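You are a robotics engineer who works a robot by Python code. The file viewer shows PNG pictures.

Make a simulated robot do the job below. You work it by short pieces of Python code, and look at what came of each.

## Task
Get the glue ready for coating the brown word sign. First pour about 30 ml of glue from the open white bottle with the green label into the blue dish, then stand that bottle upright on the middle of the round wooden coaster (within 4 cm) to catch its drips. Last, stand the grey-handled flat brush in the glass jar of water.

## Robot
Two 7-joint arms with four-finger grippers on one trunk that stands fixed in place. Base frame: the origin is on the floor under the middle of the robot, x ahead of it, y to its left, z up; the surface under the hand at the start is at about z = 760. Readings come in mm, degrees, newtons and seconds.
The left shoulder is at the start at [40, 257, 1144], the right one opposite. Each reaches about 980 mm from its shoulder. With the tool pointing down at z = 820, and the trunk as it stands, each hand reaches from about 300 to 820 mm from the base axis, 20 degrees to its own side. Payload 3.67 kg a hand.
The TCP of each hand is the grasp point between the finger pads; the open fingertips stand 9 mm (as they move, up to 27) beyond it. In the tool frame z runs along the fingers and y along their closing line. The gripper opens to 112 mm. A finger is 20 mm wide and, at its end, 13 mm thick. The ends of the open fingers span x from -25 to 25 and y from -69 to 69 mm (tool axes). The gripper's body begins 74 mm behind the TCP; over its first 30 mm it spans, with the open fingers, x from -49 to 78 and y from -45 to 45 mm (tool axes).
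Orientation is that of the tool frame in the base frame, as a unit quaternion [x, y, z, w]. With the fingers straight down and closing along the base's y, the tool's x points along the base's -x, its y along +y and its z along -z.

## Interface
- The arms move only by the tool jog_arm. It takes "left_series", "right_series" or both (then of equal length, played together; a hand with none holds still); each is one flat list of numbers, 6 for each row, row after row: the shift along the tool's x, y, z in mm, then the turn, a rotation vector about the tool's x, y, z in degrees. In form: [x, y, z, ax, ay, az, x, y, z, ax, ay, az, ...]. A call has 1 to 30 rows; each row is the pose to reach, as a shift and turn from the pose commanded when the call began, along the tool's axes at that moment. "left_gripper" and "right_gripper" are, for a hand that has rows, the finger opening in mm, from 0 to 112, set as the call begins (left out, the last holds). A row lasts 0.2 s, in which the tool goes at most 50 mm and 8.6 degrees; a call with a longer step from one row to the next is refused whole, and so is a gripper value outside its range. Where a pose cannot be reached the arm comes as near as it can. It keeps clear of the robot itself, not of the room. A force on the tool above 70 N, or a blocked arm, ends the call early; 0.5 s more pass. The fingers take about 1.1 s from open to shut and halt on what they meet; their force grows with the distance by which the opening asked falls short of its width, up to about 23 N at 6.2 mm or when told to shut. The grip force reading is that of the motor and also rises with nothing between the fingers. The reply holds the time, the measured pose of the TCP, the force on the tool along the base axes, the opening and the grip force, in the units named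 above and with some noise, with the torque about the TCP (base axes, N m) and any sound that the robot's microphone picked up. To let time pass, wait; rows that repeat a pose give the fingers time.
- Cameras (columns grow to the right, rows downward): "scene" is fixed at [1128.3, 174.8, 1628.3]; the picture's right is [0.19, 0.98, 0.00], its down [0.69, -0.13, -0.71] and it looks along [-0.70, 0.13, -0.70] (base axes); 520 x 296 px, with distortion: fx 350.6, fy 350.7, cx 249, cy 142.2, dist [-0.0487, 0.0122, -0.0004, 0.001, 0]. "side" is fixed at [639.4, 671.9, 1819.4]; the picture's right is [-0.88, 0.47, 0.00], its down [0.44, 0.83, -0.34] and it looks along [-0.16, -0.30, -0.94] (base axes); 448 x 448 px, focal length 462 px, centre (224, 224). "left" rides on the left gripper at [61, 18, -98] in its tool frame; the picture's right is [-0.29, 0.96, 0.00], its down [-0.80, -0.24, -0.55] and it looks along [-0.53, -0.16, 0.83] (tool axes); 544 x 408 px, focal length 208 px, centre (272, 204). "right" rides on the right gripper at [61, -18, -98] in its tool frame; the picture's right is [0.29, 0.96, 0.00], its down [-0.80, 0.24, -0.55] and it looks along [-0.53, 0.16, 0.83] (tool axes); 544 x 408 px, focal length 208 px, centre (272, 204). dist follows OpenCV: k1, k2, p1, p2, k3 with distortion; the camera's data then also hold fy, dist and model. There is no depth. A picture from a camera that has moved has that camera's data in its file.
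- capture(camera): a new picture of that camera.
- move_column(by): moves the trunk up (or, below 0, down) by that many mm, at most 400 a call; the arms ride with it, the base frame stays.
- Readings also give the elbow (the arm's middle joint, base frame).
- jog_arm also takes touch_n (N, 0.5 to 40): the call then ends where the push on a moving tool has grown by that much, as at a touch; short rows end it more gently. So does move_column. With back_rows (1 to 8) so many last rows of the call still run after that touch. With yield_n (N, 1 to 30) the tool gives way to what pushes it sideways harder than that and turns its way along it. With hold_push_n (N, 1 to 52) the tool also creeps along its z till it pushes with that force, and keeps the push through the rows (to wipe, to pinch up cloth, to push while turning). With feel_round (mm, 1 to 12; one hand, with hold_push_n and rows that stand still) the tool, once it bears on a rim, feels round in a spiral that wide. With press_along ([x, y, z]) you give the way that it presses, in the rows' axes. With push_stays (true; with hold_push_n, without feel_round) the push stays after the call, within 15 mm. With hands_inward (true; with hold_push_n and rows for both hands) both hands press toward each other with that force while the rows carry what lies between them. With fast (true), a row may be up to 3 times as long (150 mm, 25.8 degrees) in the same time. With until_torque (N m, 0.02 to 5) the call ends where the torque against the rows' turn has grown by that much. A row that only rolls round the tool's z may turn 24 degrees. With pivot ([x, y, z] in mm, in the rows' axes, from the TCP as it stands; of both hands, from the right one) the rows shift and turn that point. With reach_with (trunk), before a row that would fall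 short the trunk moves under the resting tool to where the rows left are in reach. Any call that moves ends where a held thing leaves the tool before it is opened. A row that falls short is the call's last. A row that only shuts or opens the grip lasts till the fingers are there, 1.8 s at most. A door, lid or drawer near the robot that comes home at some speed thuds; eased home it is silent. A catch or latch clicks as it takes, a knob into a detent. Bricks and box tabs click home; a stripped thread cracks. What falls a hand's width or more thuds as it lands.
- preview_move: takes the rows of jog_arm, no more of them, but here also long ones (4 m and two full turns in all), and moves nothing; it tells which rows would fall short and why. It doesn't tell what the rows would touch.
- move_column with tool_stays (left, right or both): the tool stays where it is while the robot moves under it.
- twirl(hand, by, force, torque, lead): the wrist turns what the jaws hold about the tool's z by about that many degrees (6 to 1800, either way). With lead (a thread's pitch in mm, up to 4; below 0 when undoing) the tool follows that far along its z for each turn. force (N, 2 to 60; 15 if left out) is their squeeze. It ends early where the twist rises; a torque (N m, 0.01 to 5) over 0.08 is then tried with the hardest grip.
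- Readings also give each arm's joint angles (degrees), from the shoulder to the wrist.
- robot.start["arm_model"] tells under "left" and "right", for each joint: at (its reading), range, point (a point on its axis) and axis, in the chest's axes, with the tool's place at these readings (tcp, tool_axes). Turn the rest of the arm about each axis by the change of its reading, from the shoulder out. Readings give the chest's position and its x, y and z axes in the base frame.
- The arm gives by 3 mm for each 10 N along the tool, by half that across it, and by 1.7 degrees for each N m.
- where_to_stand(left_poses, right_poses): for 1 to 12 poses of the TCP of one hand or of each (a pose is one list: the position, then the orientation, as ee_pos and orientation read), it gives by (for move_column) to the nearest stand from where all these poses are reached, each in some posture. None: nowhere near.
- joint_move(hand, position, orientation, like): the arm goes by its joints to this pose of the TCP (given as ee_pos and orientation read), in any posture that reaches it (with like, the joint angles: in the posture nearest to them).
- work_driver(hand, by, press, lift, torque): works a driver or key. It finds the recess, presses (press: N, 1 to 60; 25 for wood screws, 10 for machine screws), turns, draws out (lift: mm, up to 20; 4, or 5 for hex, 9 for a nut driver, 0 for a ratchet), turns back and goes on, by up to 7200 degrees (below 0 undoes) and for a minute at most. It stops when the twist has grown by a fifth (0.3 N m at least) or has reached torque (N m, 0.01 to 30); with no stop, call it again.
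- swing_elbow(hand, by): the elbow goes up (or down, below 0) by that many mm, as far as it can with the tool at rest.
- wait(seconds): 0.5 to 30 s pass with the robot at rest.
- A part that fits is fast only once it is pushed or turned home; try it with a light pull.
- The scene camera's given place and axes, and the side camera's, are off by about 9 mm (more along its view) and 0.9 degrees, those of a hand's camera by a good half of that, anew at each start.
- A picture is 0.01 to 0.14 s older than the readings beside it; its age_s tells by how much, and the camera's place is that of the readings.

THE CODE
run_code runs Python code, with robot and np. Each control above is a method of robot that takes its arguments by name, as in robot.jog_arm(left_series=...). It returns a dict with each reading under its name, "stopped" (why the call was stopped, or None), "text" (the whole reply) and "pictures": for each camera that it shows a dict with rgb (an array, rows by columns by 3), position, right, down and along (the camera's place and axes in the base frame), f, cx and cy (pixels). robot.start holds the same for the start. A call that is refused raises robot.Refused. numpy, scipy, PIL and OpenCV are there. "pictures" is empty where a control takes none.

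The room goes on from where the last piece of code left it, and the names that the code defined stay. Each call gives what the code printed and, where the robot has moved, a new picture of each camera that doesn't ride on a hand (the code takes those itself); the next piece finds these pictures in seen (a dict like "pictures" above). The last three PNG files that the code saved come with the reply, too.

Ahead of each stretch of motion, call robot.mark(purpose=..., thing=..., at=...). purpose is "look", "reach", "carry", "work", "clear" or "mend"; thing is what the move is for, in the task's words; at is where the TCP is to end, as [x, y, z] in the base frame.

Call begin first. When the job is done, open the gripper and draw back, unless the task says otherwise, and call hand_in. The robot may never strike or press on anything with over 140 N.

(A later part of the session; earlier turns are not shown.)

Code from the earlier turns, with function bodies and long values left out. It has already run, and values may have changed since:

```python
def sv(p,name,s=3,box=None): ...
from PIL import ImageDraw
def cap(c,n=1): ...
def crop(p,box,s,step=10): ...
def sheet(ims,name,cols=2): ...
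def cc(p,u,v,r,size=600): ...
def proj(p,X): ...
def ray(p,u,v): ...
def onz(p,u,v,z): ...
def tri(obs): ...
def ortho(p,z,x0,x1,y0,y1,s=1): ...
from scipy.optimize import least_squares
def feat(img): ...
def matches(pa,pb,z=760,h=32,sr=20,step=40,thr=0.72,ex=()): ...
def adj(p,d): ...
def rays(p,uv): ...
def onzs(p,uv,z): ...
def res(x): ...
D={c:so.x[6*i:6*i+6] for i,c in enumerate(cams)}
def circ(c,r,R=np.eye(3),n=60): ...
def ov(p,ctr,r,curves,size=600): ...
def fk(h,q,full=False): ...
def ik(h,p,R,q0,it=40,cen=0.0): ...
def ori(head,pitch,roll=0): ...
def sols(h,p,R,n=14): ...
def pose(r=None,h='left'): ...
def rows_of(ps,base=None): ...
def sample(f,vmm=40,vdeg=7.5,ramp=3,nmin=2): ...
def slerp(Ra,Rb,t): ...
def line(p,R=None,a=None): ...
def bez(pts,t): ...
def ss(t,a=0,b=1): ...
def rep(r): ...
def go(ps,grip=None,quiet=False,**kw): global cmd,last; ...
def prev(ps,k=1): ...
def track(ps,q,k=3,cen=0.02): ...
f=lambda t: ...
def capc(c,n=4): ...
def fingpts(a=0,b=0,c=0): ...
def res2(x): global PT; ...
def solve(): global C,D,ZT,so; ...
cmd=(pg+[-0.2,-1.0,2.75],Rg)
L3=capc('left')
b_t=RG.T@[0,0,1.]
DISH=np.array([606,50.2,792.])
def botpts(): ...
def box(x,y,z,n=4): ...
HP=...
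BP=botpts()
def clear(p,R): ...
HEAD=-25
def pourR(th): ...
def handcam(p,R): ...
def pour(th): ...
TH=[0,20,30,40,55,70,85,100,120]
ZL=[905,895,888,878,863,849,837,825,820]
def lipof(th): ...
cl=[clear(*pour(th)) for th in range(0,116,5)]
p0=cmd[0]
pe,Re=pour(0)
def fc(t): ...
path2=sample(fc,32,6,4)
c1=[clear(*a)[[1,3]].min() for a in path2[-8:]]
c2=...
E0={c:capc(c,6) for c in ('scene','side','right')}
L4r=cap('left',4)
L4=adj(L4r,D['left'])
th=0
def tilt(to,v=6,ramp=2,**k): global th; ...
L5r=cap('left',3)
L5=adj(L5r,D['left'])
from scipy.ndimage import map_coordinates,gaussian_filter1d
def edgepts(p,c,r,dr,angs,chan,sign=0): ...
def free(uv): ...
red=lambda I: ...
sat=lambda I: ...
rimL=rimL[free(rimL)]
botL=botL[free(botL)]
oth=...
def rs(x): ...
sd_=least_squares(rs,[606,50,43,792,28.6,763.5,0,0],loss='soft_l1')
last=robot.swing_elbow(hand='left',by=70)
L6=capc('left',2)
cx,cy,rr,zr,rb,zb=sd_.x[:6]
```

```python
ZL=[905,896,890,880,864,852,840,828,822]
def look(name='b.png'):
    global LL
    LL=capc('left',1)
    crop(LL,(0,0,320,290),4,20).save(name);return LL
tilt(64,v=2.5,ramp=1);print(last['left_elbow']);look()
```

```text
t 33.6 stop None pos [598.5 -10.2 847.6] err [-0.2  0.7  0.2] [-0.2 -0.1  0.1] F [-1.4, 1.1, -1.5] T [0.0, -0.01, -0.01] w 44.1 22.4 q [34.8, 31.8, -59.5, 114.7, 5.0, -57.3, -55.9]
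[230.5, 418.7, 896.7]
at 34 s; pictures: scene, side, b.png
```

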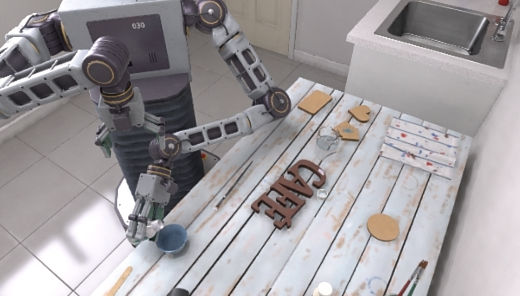

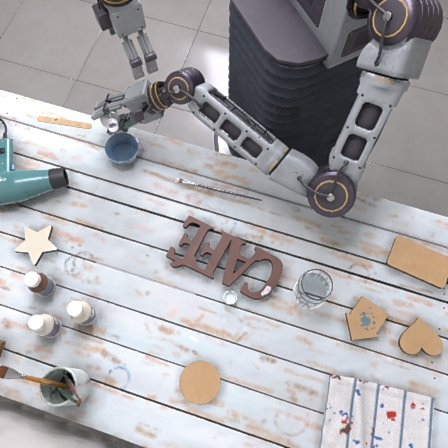

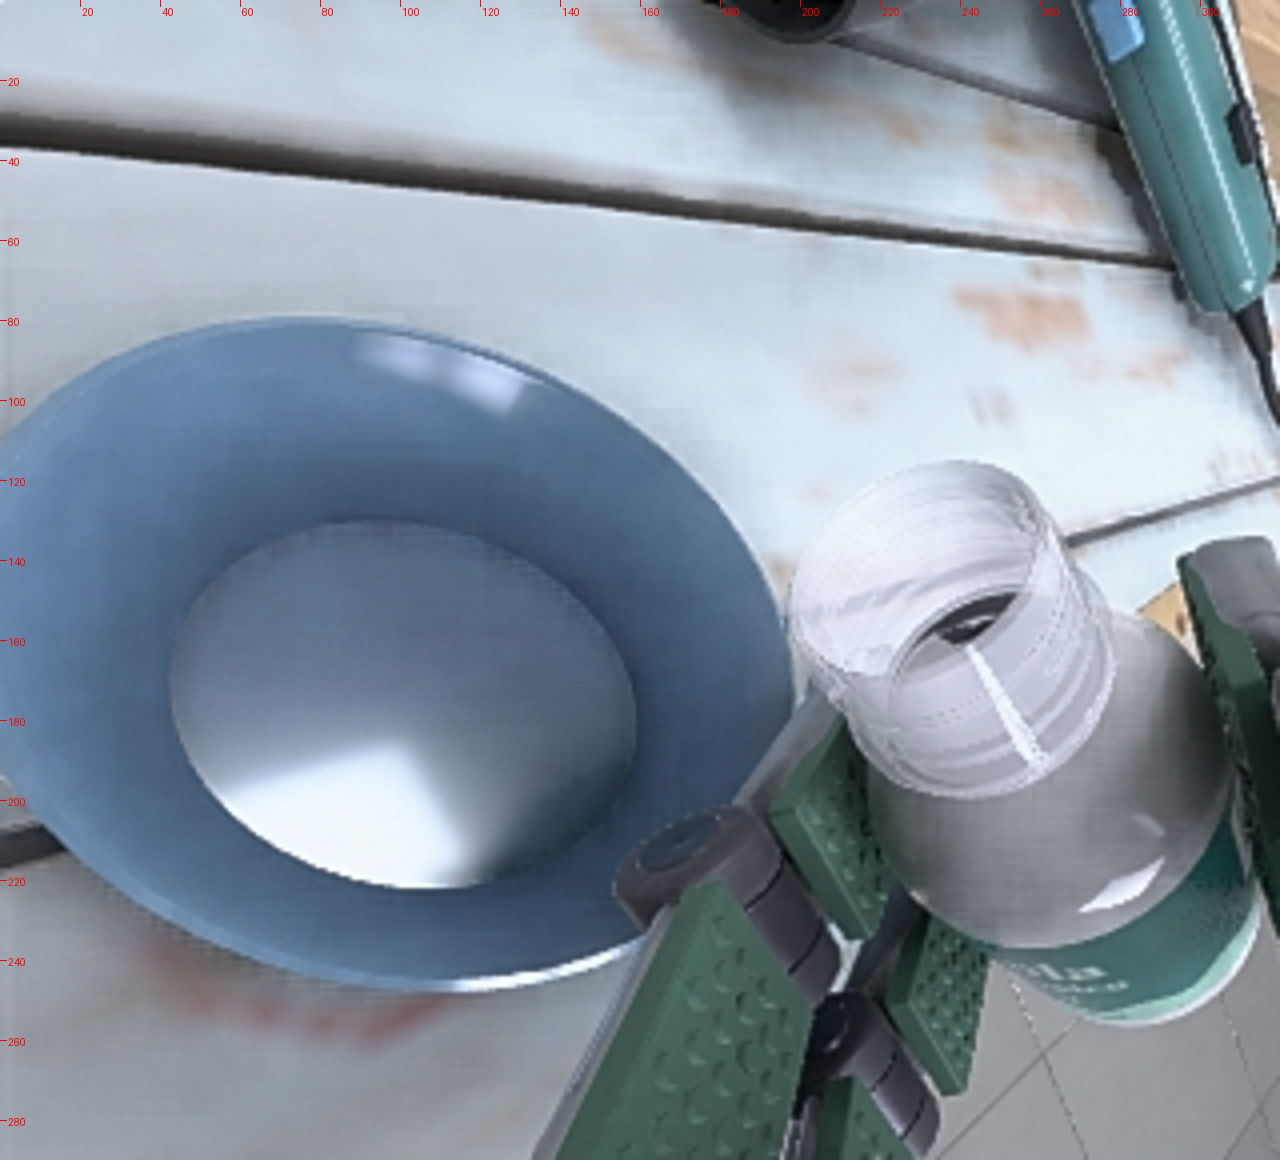

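```python
L64=LL
tilt(71,v=1.8,ramp=1);print(last['left_elbow']);look()
```

```text
t 40.5 stop None pos [603.6 -11.  848. ] err [ 1.4  0.2 -0.1] [-0.1 -0.1 -0. ] F [0.2, -0.4, -1.4] T [0.03, 0.02, -0.01] w 44.1 22.9 q [32.7, 30.3, -56.7, 114.1, 5.3, -57.2, -50.4]
[225.7, 410.2, 885.5]
at 41 s; pictures: scene, side, b.png
```

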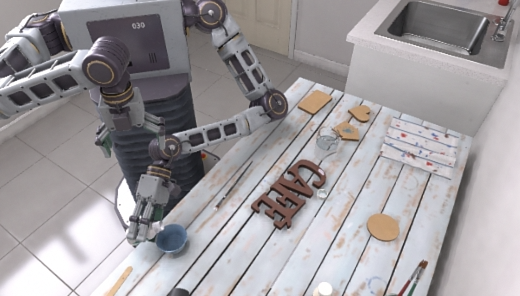

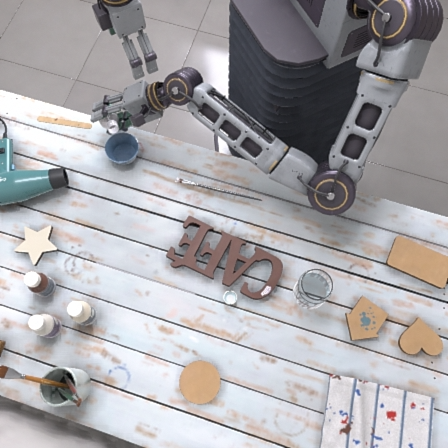

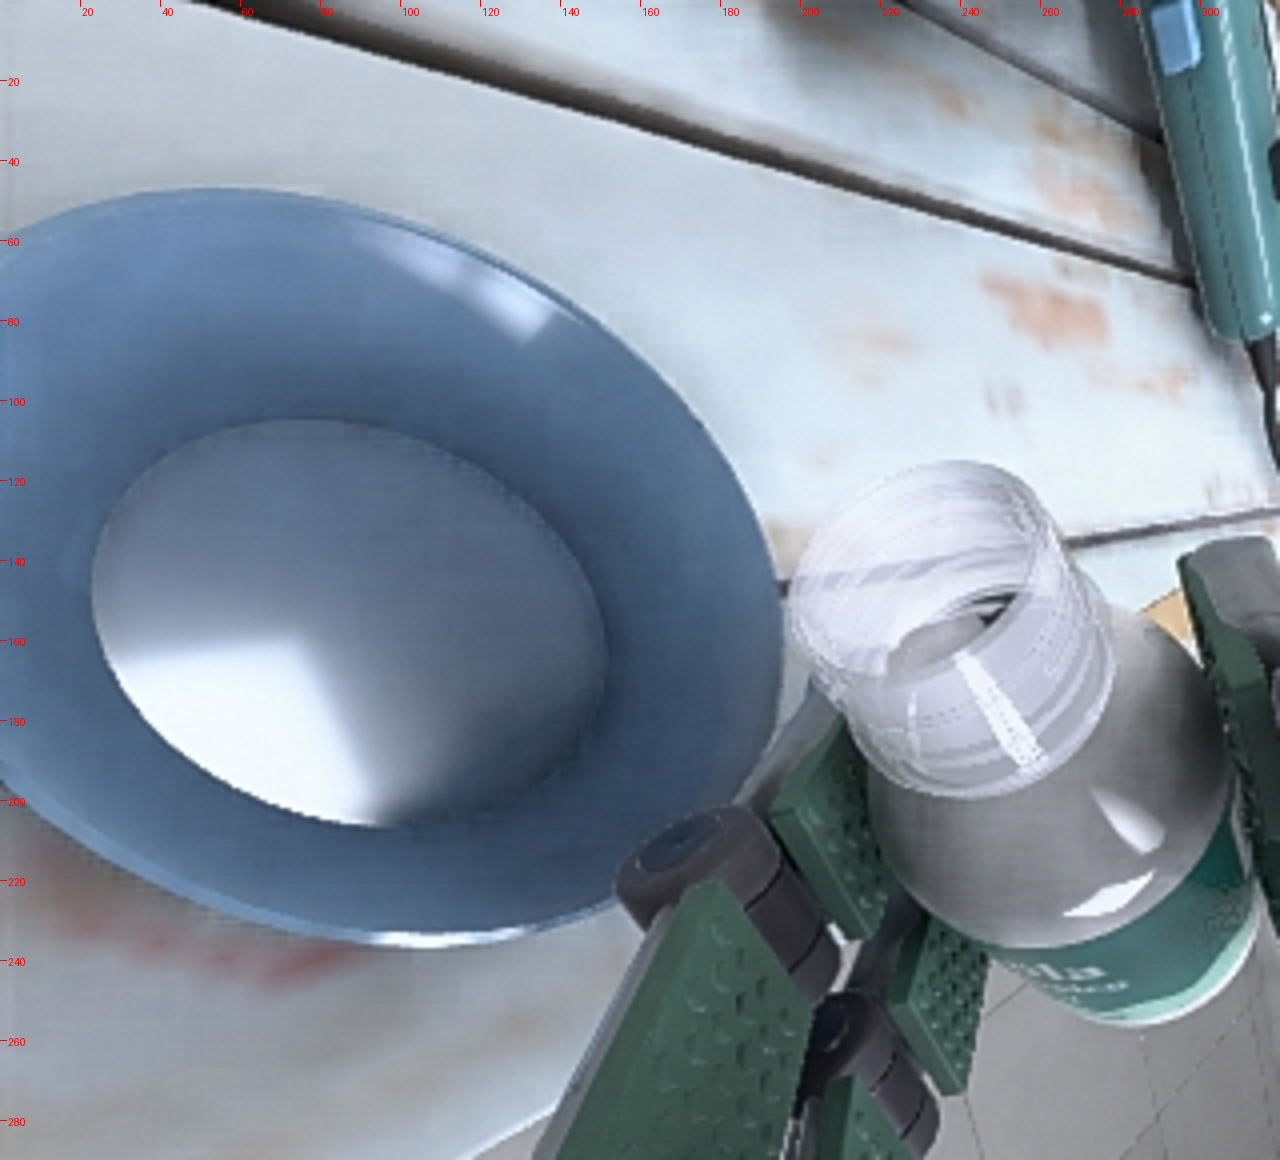

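```python
L71=LL
tilt(79,v=1.8,ramp=1);print(last['left_elbow']);look('a.png');look('b.png')
```

```text
t 47.5 stop None pos [606.4 -12.3 848.8] err [-0.3 -1.2 -0.2] [-0.1 -0.   0. ] F [0.1, 0.5, -0.3] T [0.02, 0.04, -0.02] w 44.1 23.0 q [29.9, 28.1, -53.4, 113.5, 5.1, -57.2, -43.6]
[217.6, 398.2, 872.2]
at 49 s; pictures: scene, side, a.png, b.png
```

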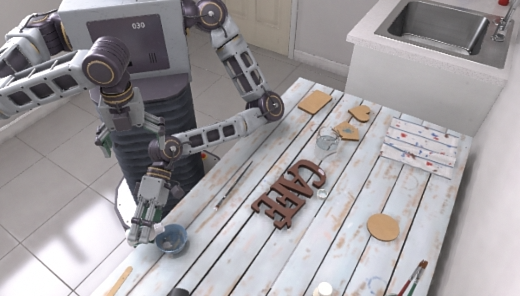

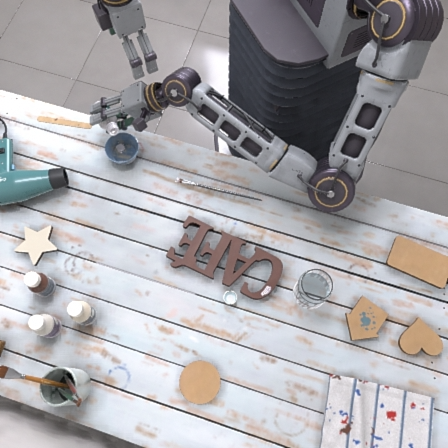

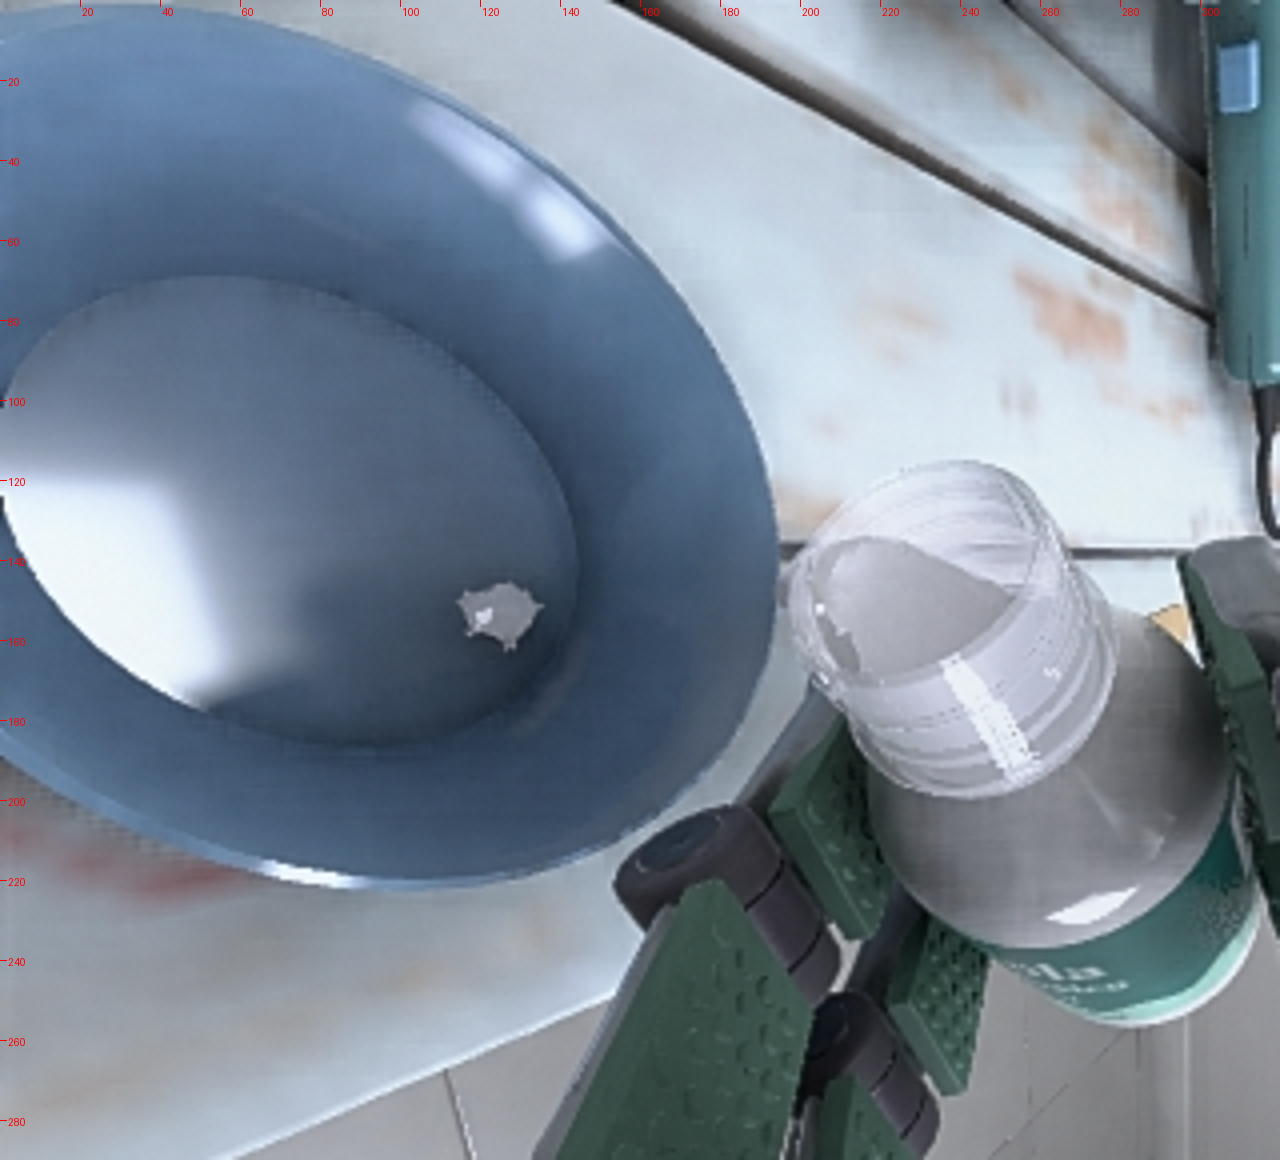

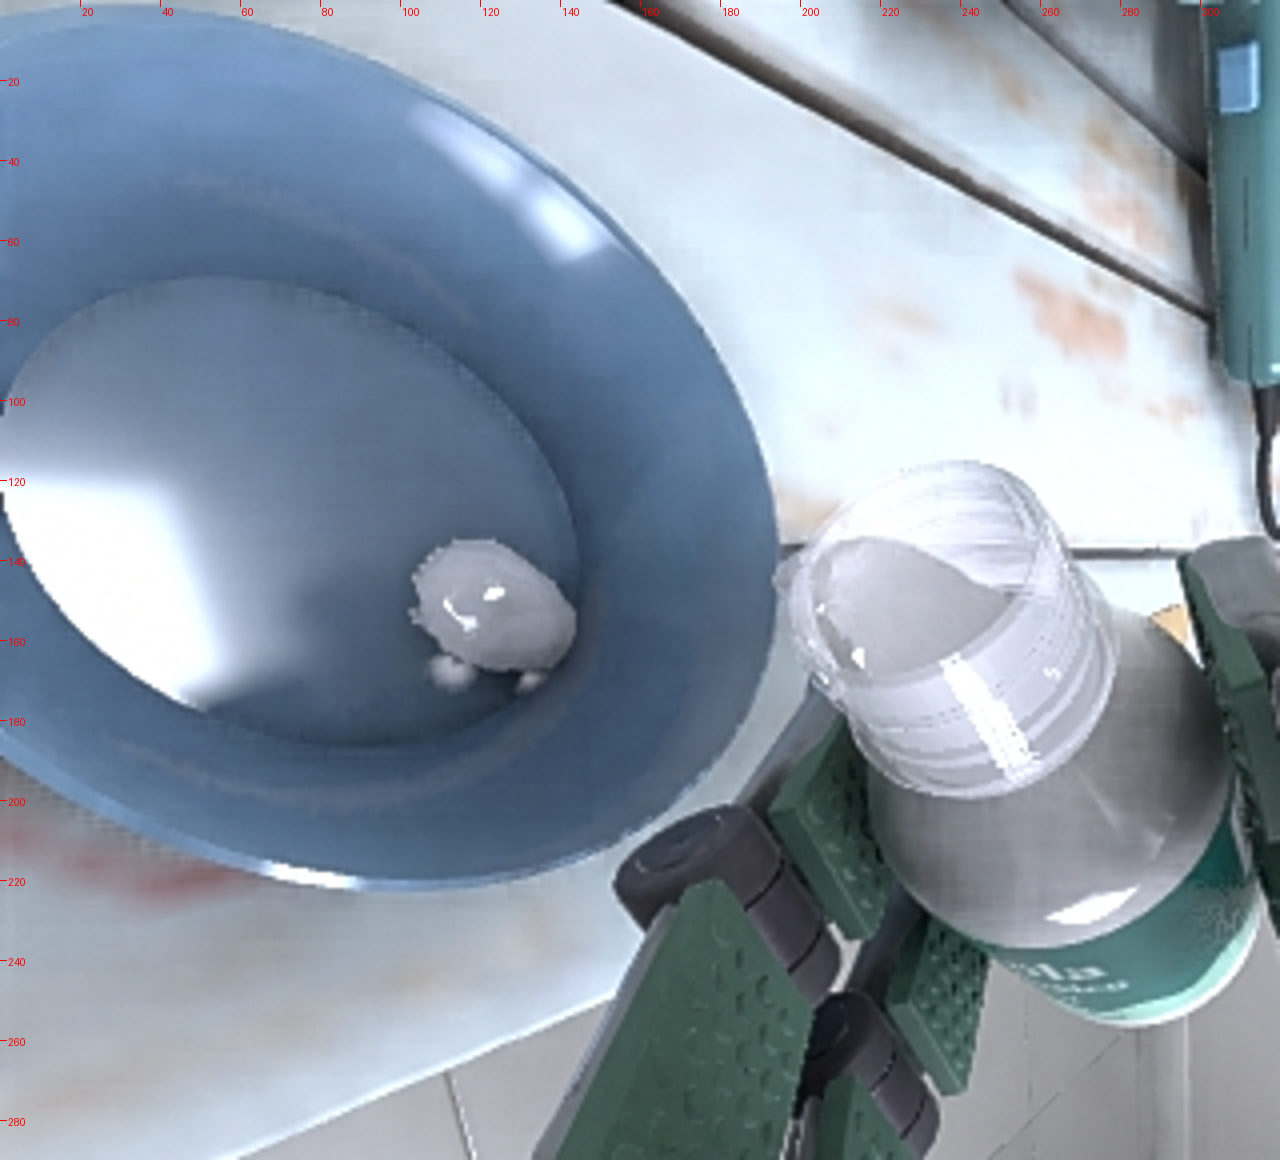

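```python
L79=LL
TH=[0,20,30,40,55,70,79,85,92,100,120];ZL=[905,896,890,880,864,852,844.8,844,840,834,826]
def lipof(th):
    bb=pourR(max(th,5))@b_t;a=np.r_[bb[:2],0];a/=np.linalg.norm(a)
    return np.r_[DISH[:2],np.interp(th,TH,ZL)]-a*np.interp(th,[0,20,40,55,70,79,84,120],[45,32,20,13,11,10.8,5,5]),a
def clear(p,R):
    o=[]
    for Q in (BP,HP):
        W=p+Q@R.T;r=np.hypot(*(W[:,:2]-DISH[:2]).T)
        o+=[W[:,2].min()-760.5,np.hypot(np.maximum(r-43,0),np.maximum(W[:,2]-796,0)).min()]
    return np.round(o)
cl=[clear(*pour(t)).min() for t in (79,82,85,88,92,96,100)];print(cl)
assert min(cl)>=5
tilt(85,v=1.5,ramp=1);print(last['left_elbow']);look('a.png');robot.wait(seconds=1.5);look('b.png')
```

```text
[np.float64(6.0), np.float64(7.0), np.float64(8.0), np.float64(8.0), np.float64(9.0), np.float64(10.0), np.float64(12.0)]
t 55.4 stop None pos [610.   -4.4 854.3] err [0.2 0.1 0.6] [ 0.1  0.3 -0. ] F [0.0, 0.7, -0.6] T [-0.02, 0.03, 0.0] w 44.1 22.2 q [28.3, 27.4, -50.3, 113.9, 6.6, -57.8, -39.1]
[210.3, 394.8, 869.0]
at 59 s; pictures: scene, side, a.png, b.png
```

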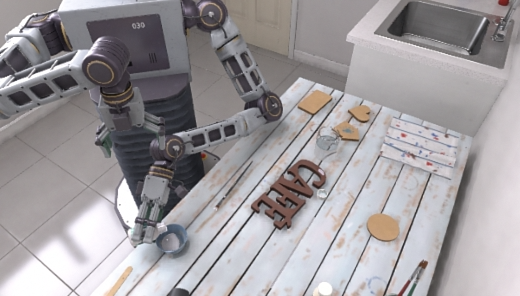

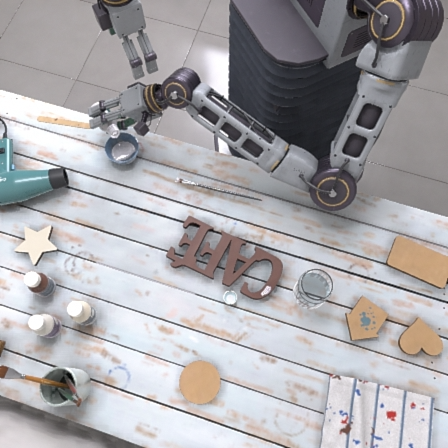

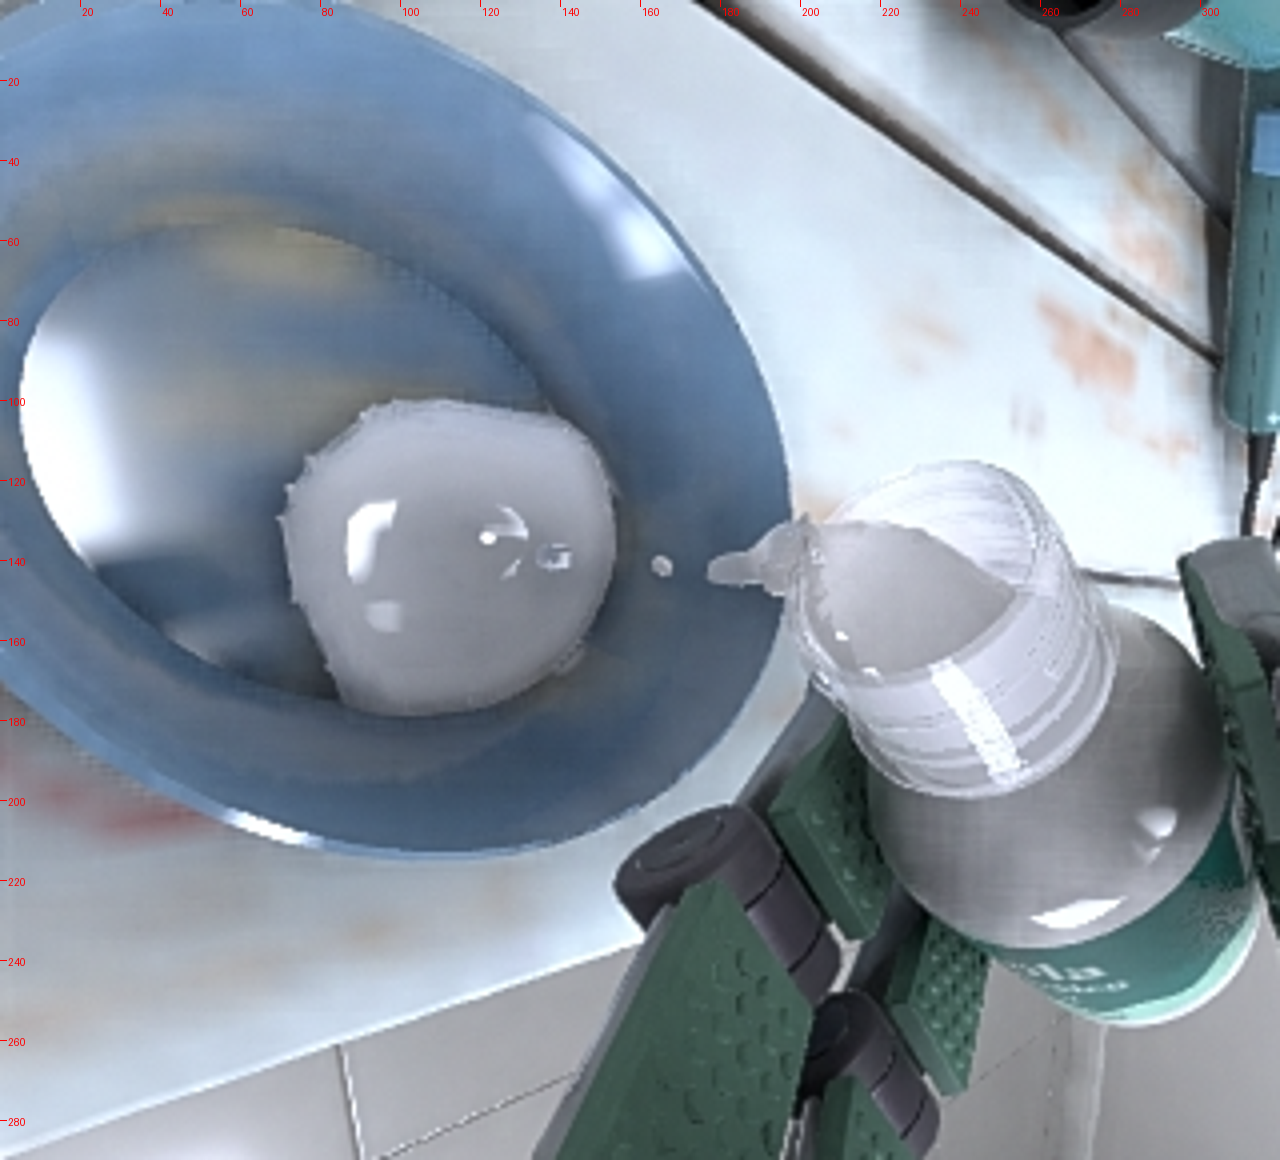

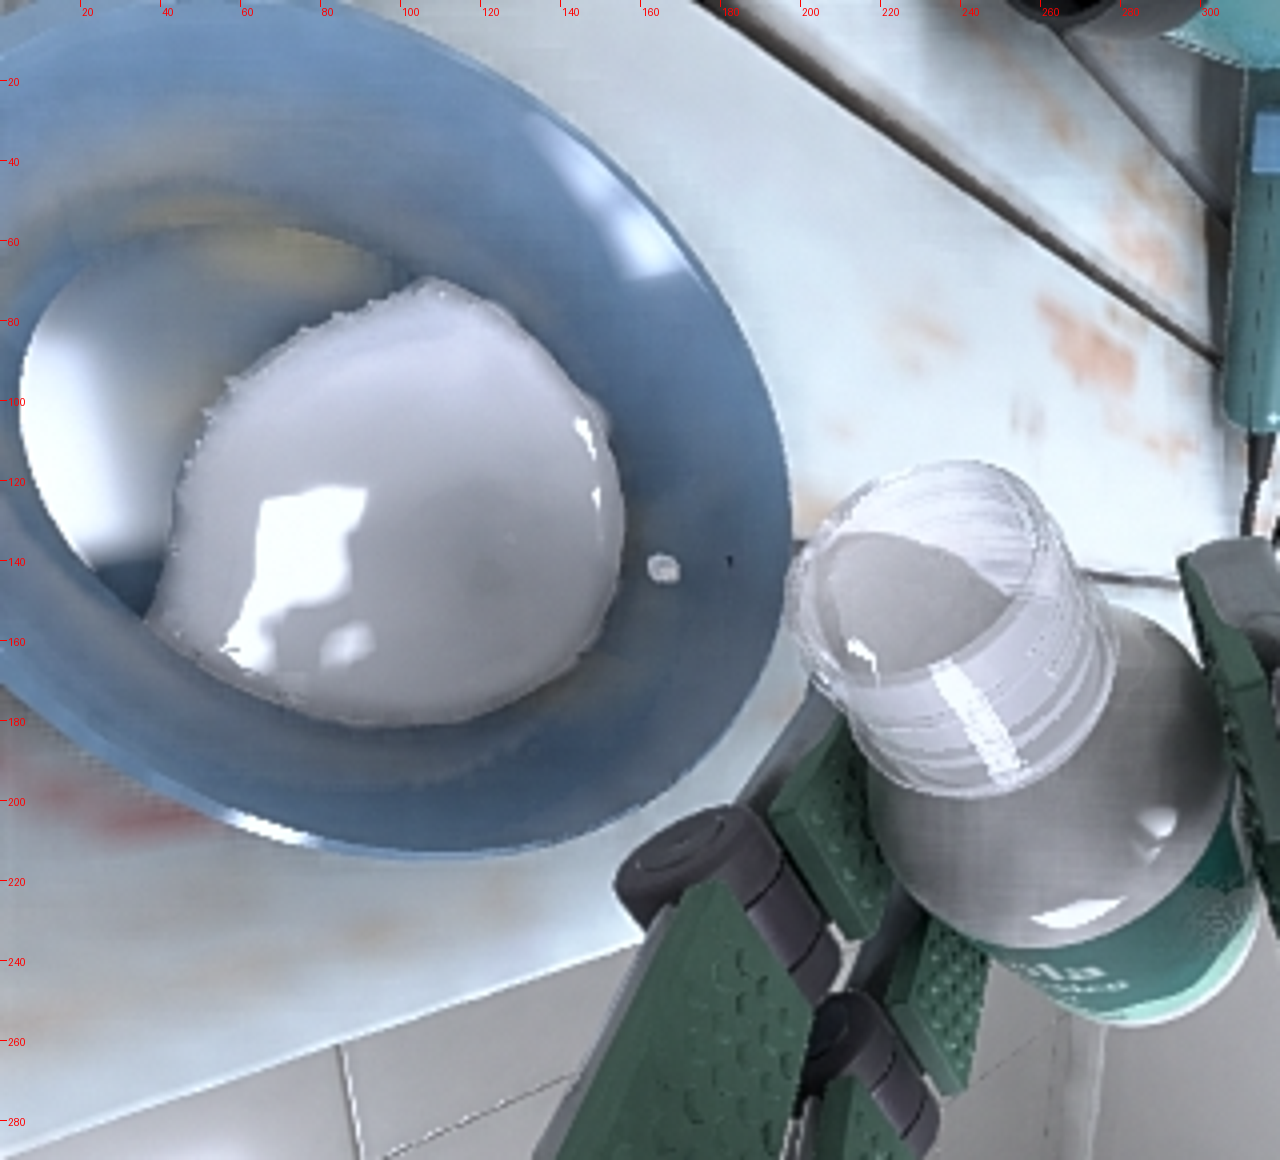

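```python
cx,cy,rr,zr,rb,zb=sd_.x[:6]
def rings(p,name,hs=(0,5,10,15)):
    im=crop(p,(0,0,320,290),4,20);d=ImageDraw.Draw(im)
    for k,c in enumerate([circ([cx,cy,zr],rr,n=90)]+[circ([cx,cy,zb+h],rb+h*0.38,n=90) for h in hs]):
        for a in proj(p,c)*4: d.ellipse([a[0]-1,a[1]-1,a[0]+1,a[1]+1],fill=['red','yellow','lime','red','cyan'][k%5])
    im.save(name)
L85=capc('left',1)
tilt(89,v=1.2,ramp=1);print(last['left_elbow']);robot.wait(seconds=2);L89=capc('left',1)
rings(L85,'a.png');rings(L89,'b.png')
```

```text
t 66.0 stop None pos [612.7  -4.5 854.6] err [ 0.4 -1.  -0.4] [-0.  -0.1 -0.2] F [0.4, 0.3, -1.7] T [0.02, 0.0, -0.01] w 44.1 22.1 q [26.7, 26.3, -48.5, 113.7, 6.3, -57.4, -35.5]
[207.8, 389.3, 860.0]
at 69 s; pictures: scene, side, a.png, b.png
```

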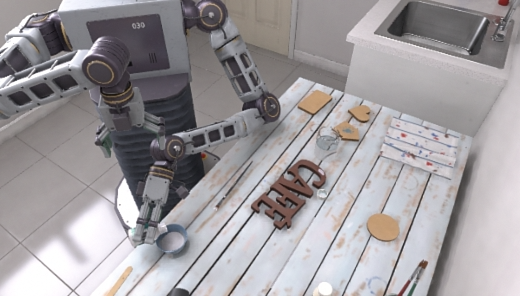

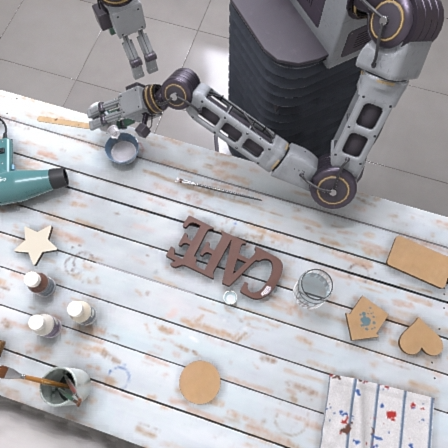

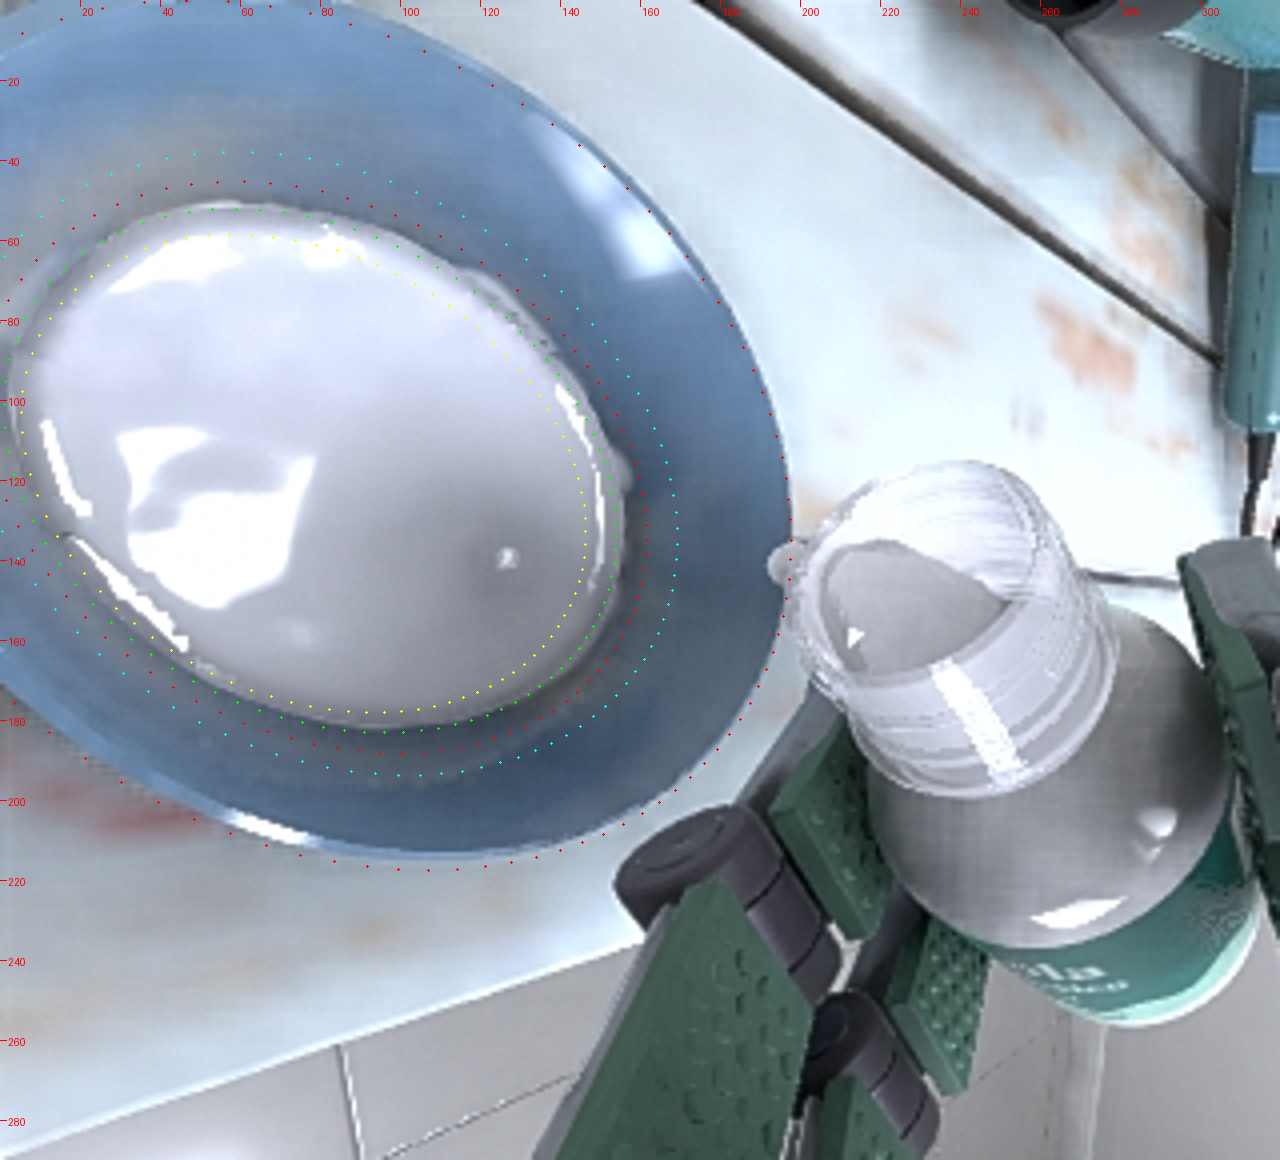

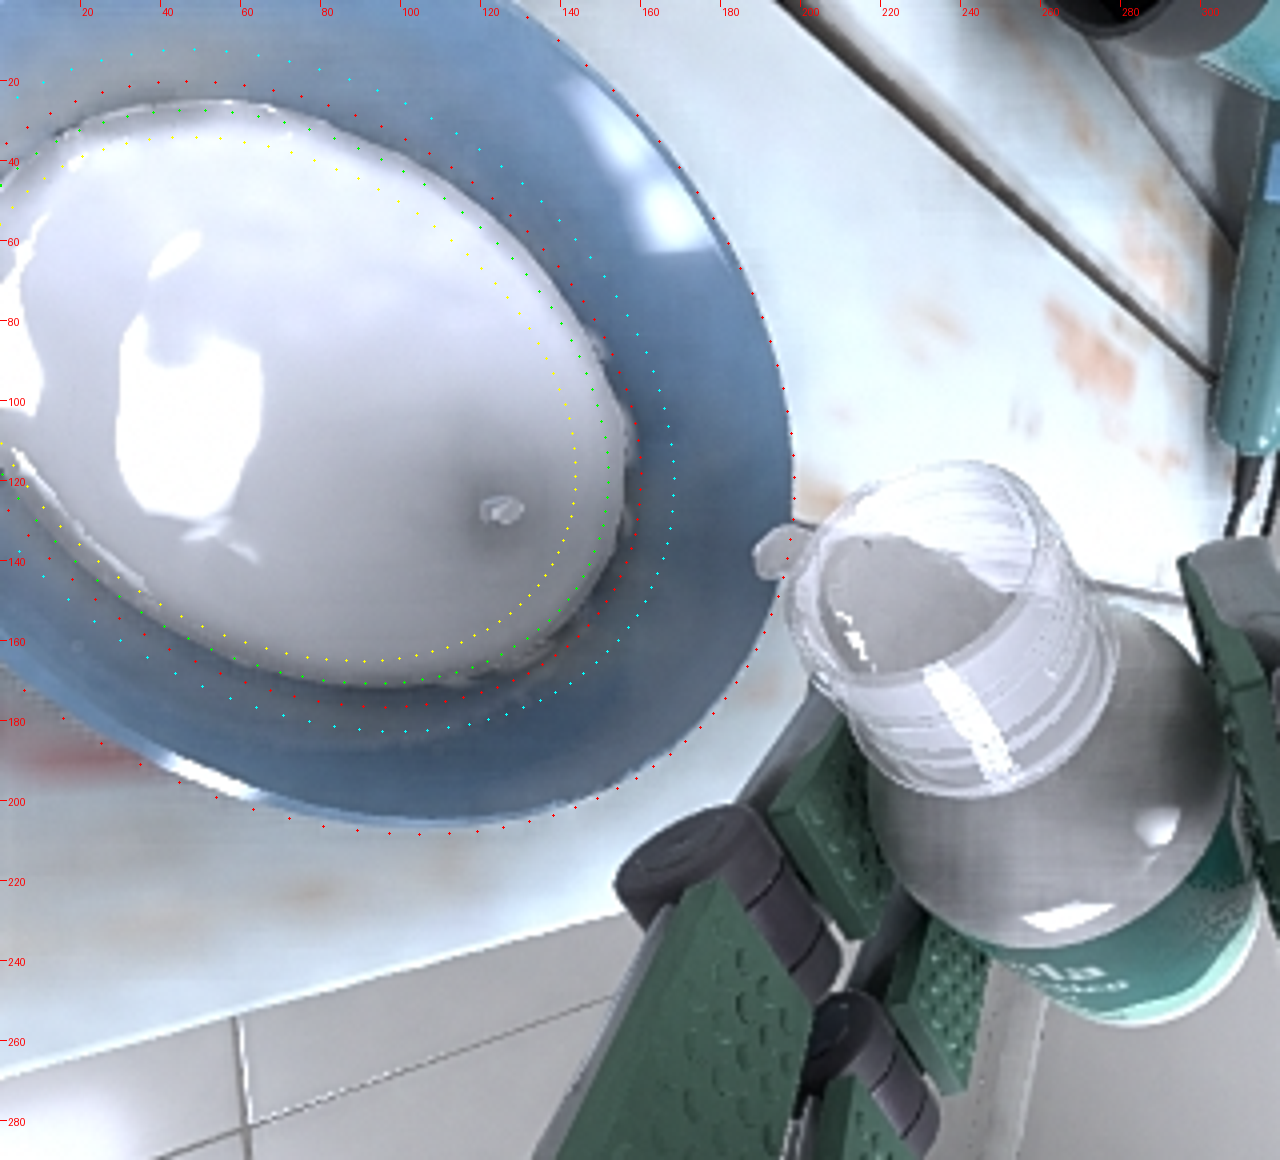

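```python
def level(p):
    rim=edgepts(p,[cx,cy,zr],rr,3,np.arange(0,360,5),red,1);rim=rim[free2(rim)]
    s=least_squares(lambda x:np.r_[np.hypot(*(onzs(p,rim,zr+x[2])[:,:2]-[cx+x[0],cy+x[1]]).T)-rr,x[2]*.3],[0,0,0],loss='soft_l1',f_scale=.2)
    c=np.array([cx,cy,zb])+s.x
    e=edgepts(p,c+[0,0,8],31.5,4,np.arange(0,360,4),red,-1);e=e[free2(e)]
    s2=least_squares(lambda x:np.hypot(*(onzs(p,e,c[2]+x[0])[:,:2]-c[:2]).T)-x[1],[8,31],loss='soft_l1',f_scale=.3)
    s3=least_squares(lambda x:np.hypot(*(onzs(p,e,c[2]+x[0])[:,:2]-c[:2]).T)-rb-.38*x[0],[8],loss='soft_l1',f_scale=.3)
    V=lambda h,r:np.pi*h*(rb*rb+rb*r+r*r)/3000
    print('shift',s.x.round(1),'free h,r',s2.x.round(2),round(V(*s2.x),1),'cone h',s3.x.round(2),round(V(s3.x[0],rb+.38*s3.x[0]),1))
def free2(uv):
    u,v=uv.T;return (u>3)&(v>3)&~((u>185)&(v>120))&~((u>148)&(v>195))
gz,gx,gy=np.meshgrid(np.arange(2.5,91,1.),np.arange(-22,22,.5)+.25,np.arange(-22,22,1.)+.5,indexing='ij')
def inner(z,Ri): return np.interp(z,[0,58,63,68,72,91],[Ri,Ri,Ri-1.7,15.5,11,11])
def inbottle(p,uvs,Ri=21):
    Bm=np.stack([p['right'],p['down'],p['along']],1)@np.stack([L3['right'],L3['down'],L3['along']],1).T
    b=Bm@[0,0,1.];m=p['position']+Bm@(np.array([561.2,576,851.5])-L3['position']);out=[]
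    for uv in uvs:
        d=ray(p,*uv);o=p['position']-m;dp=d-b*(d@b);op=o-b*(o@b)
        t=np.roots([dp@dp,2*dp@op,op@op-11**2]).real.max();X=o+t*d
        ins=np.hypot(gx,gy)<inner(gz,Ri);hh=(gz-91)*b[2]+gx*np.sqrt(1-b[2]**2)
        out.append((round(X@b,1),round(X[2]+11*np.sqrt(1-b[2]**2),1),round((ins&(hh<X[2])).sum()*.5/1000,1)))
    print(round(np.degrees(np.arccos(b[2])),1),[tuple(map(float,o)) for o in out])
L89b=capc('left',1)
for p in (L85,L89,L89b): level(p)
inbottle(L71,[(244,153.5)]);inbottle(L79,[(252.5,149.5),(235,141)]);inbottle(L85,[(251.5,150.5),(235,141.5)]);inbottle(L89,[(253.5,149),(235,140.5)])
sheet([crop(p,(185,110,285,200),6) for p in (L71,L79,L85,L89,L89b)],'a.png',3);rings(L89b,'b.png')
```

```text
shift [ 2.2 -0.2 -1.3] free h,r [ 7.59 30.16] 20.5 cone h [5.98] 16.5
shift [ 1.3 -0.2 -1.4] free h,r [ 8.66 30.6 ] 23.8 cone h [7.32] 20.6
shift [ 1.2 -0.1 -1.3] free h,r [ 9.67 31.3 ] 27.2 cone h [8.64] 24.7
71.1 [(-17.3, -1.3, 63.0)]
79.1 [(-16.4, 4.6, 59.1), (-8.6, 1.9, 50.4)]
84.9 [(-17.0, 5.0, 44.1), (-8.8, 2.1, 35.1)]
89.0 [(-16.2, 7.0, 38.8), (-8.4, 2.6, 25.4)]
at 74 s; pictures: a.png, b.png
```

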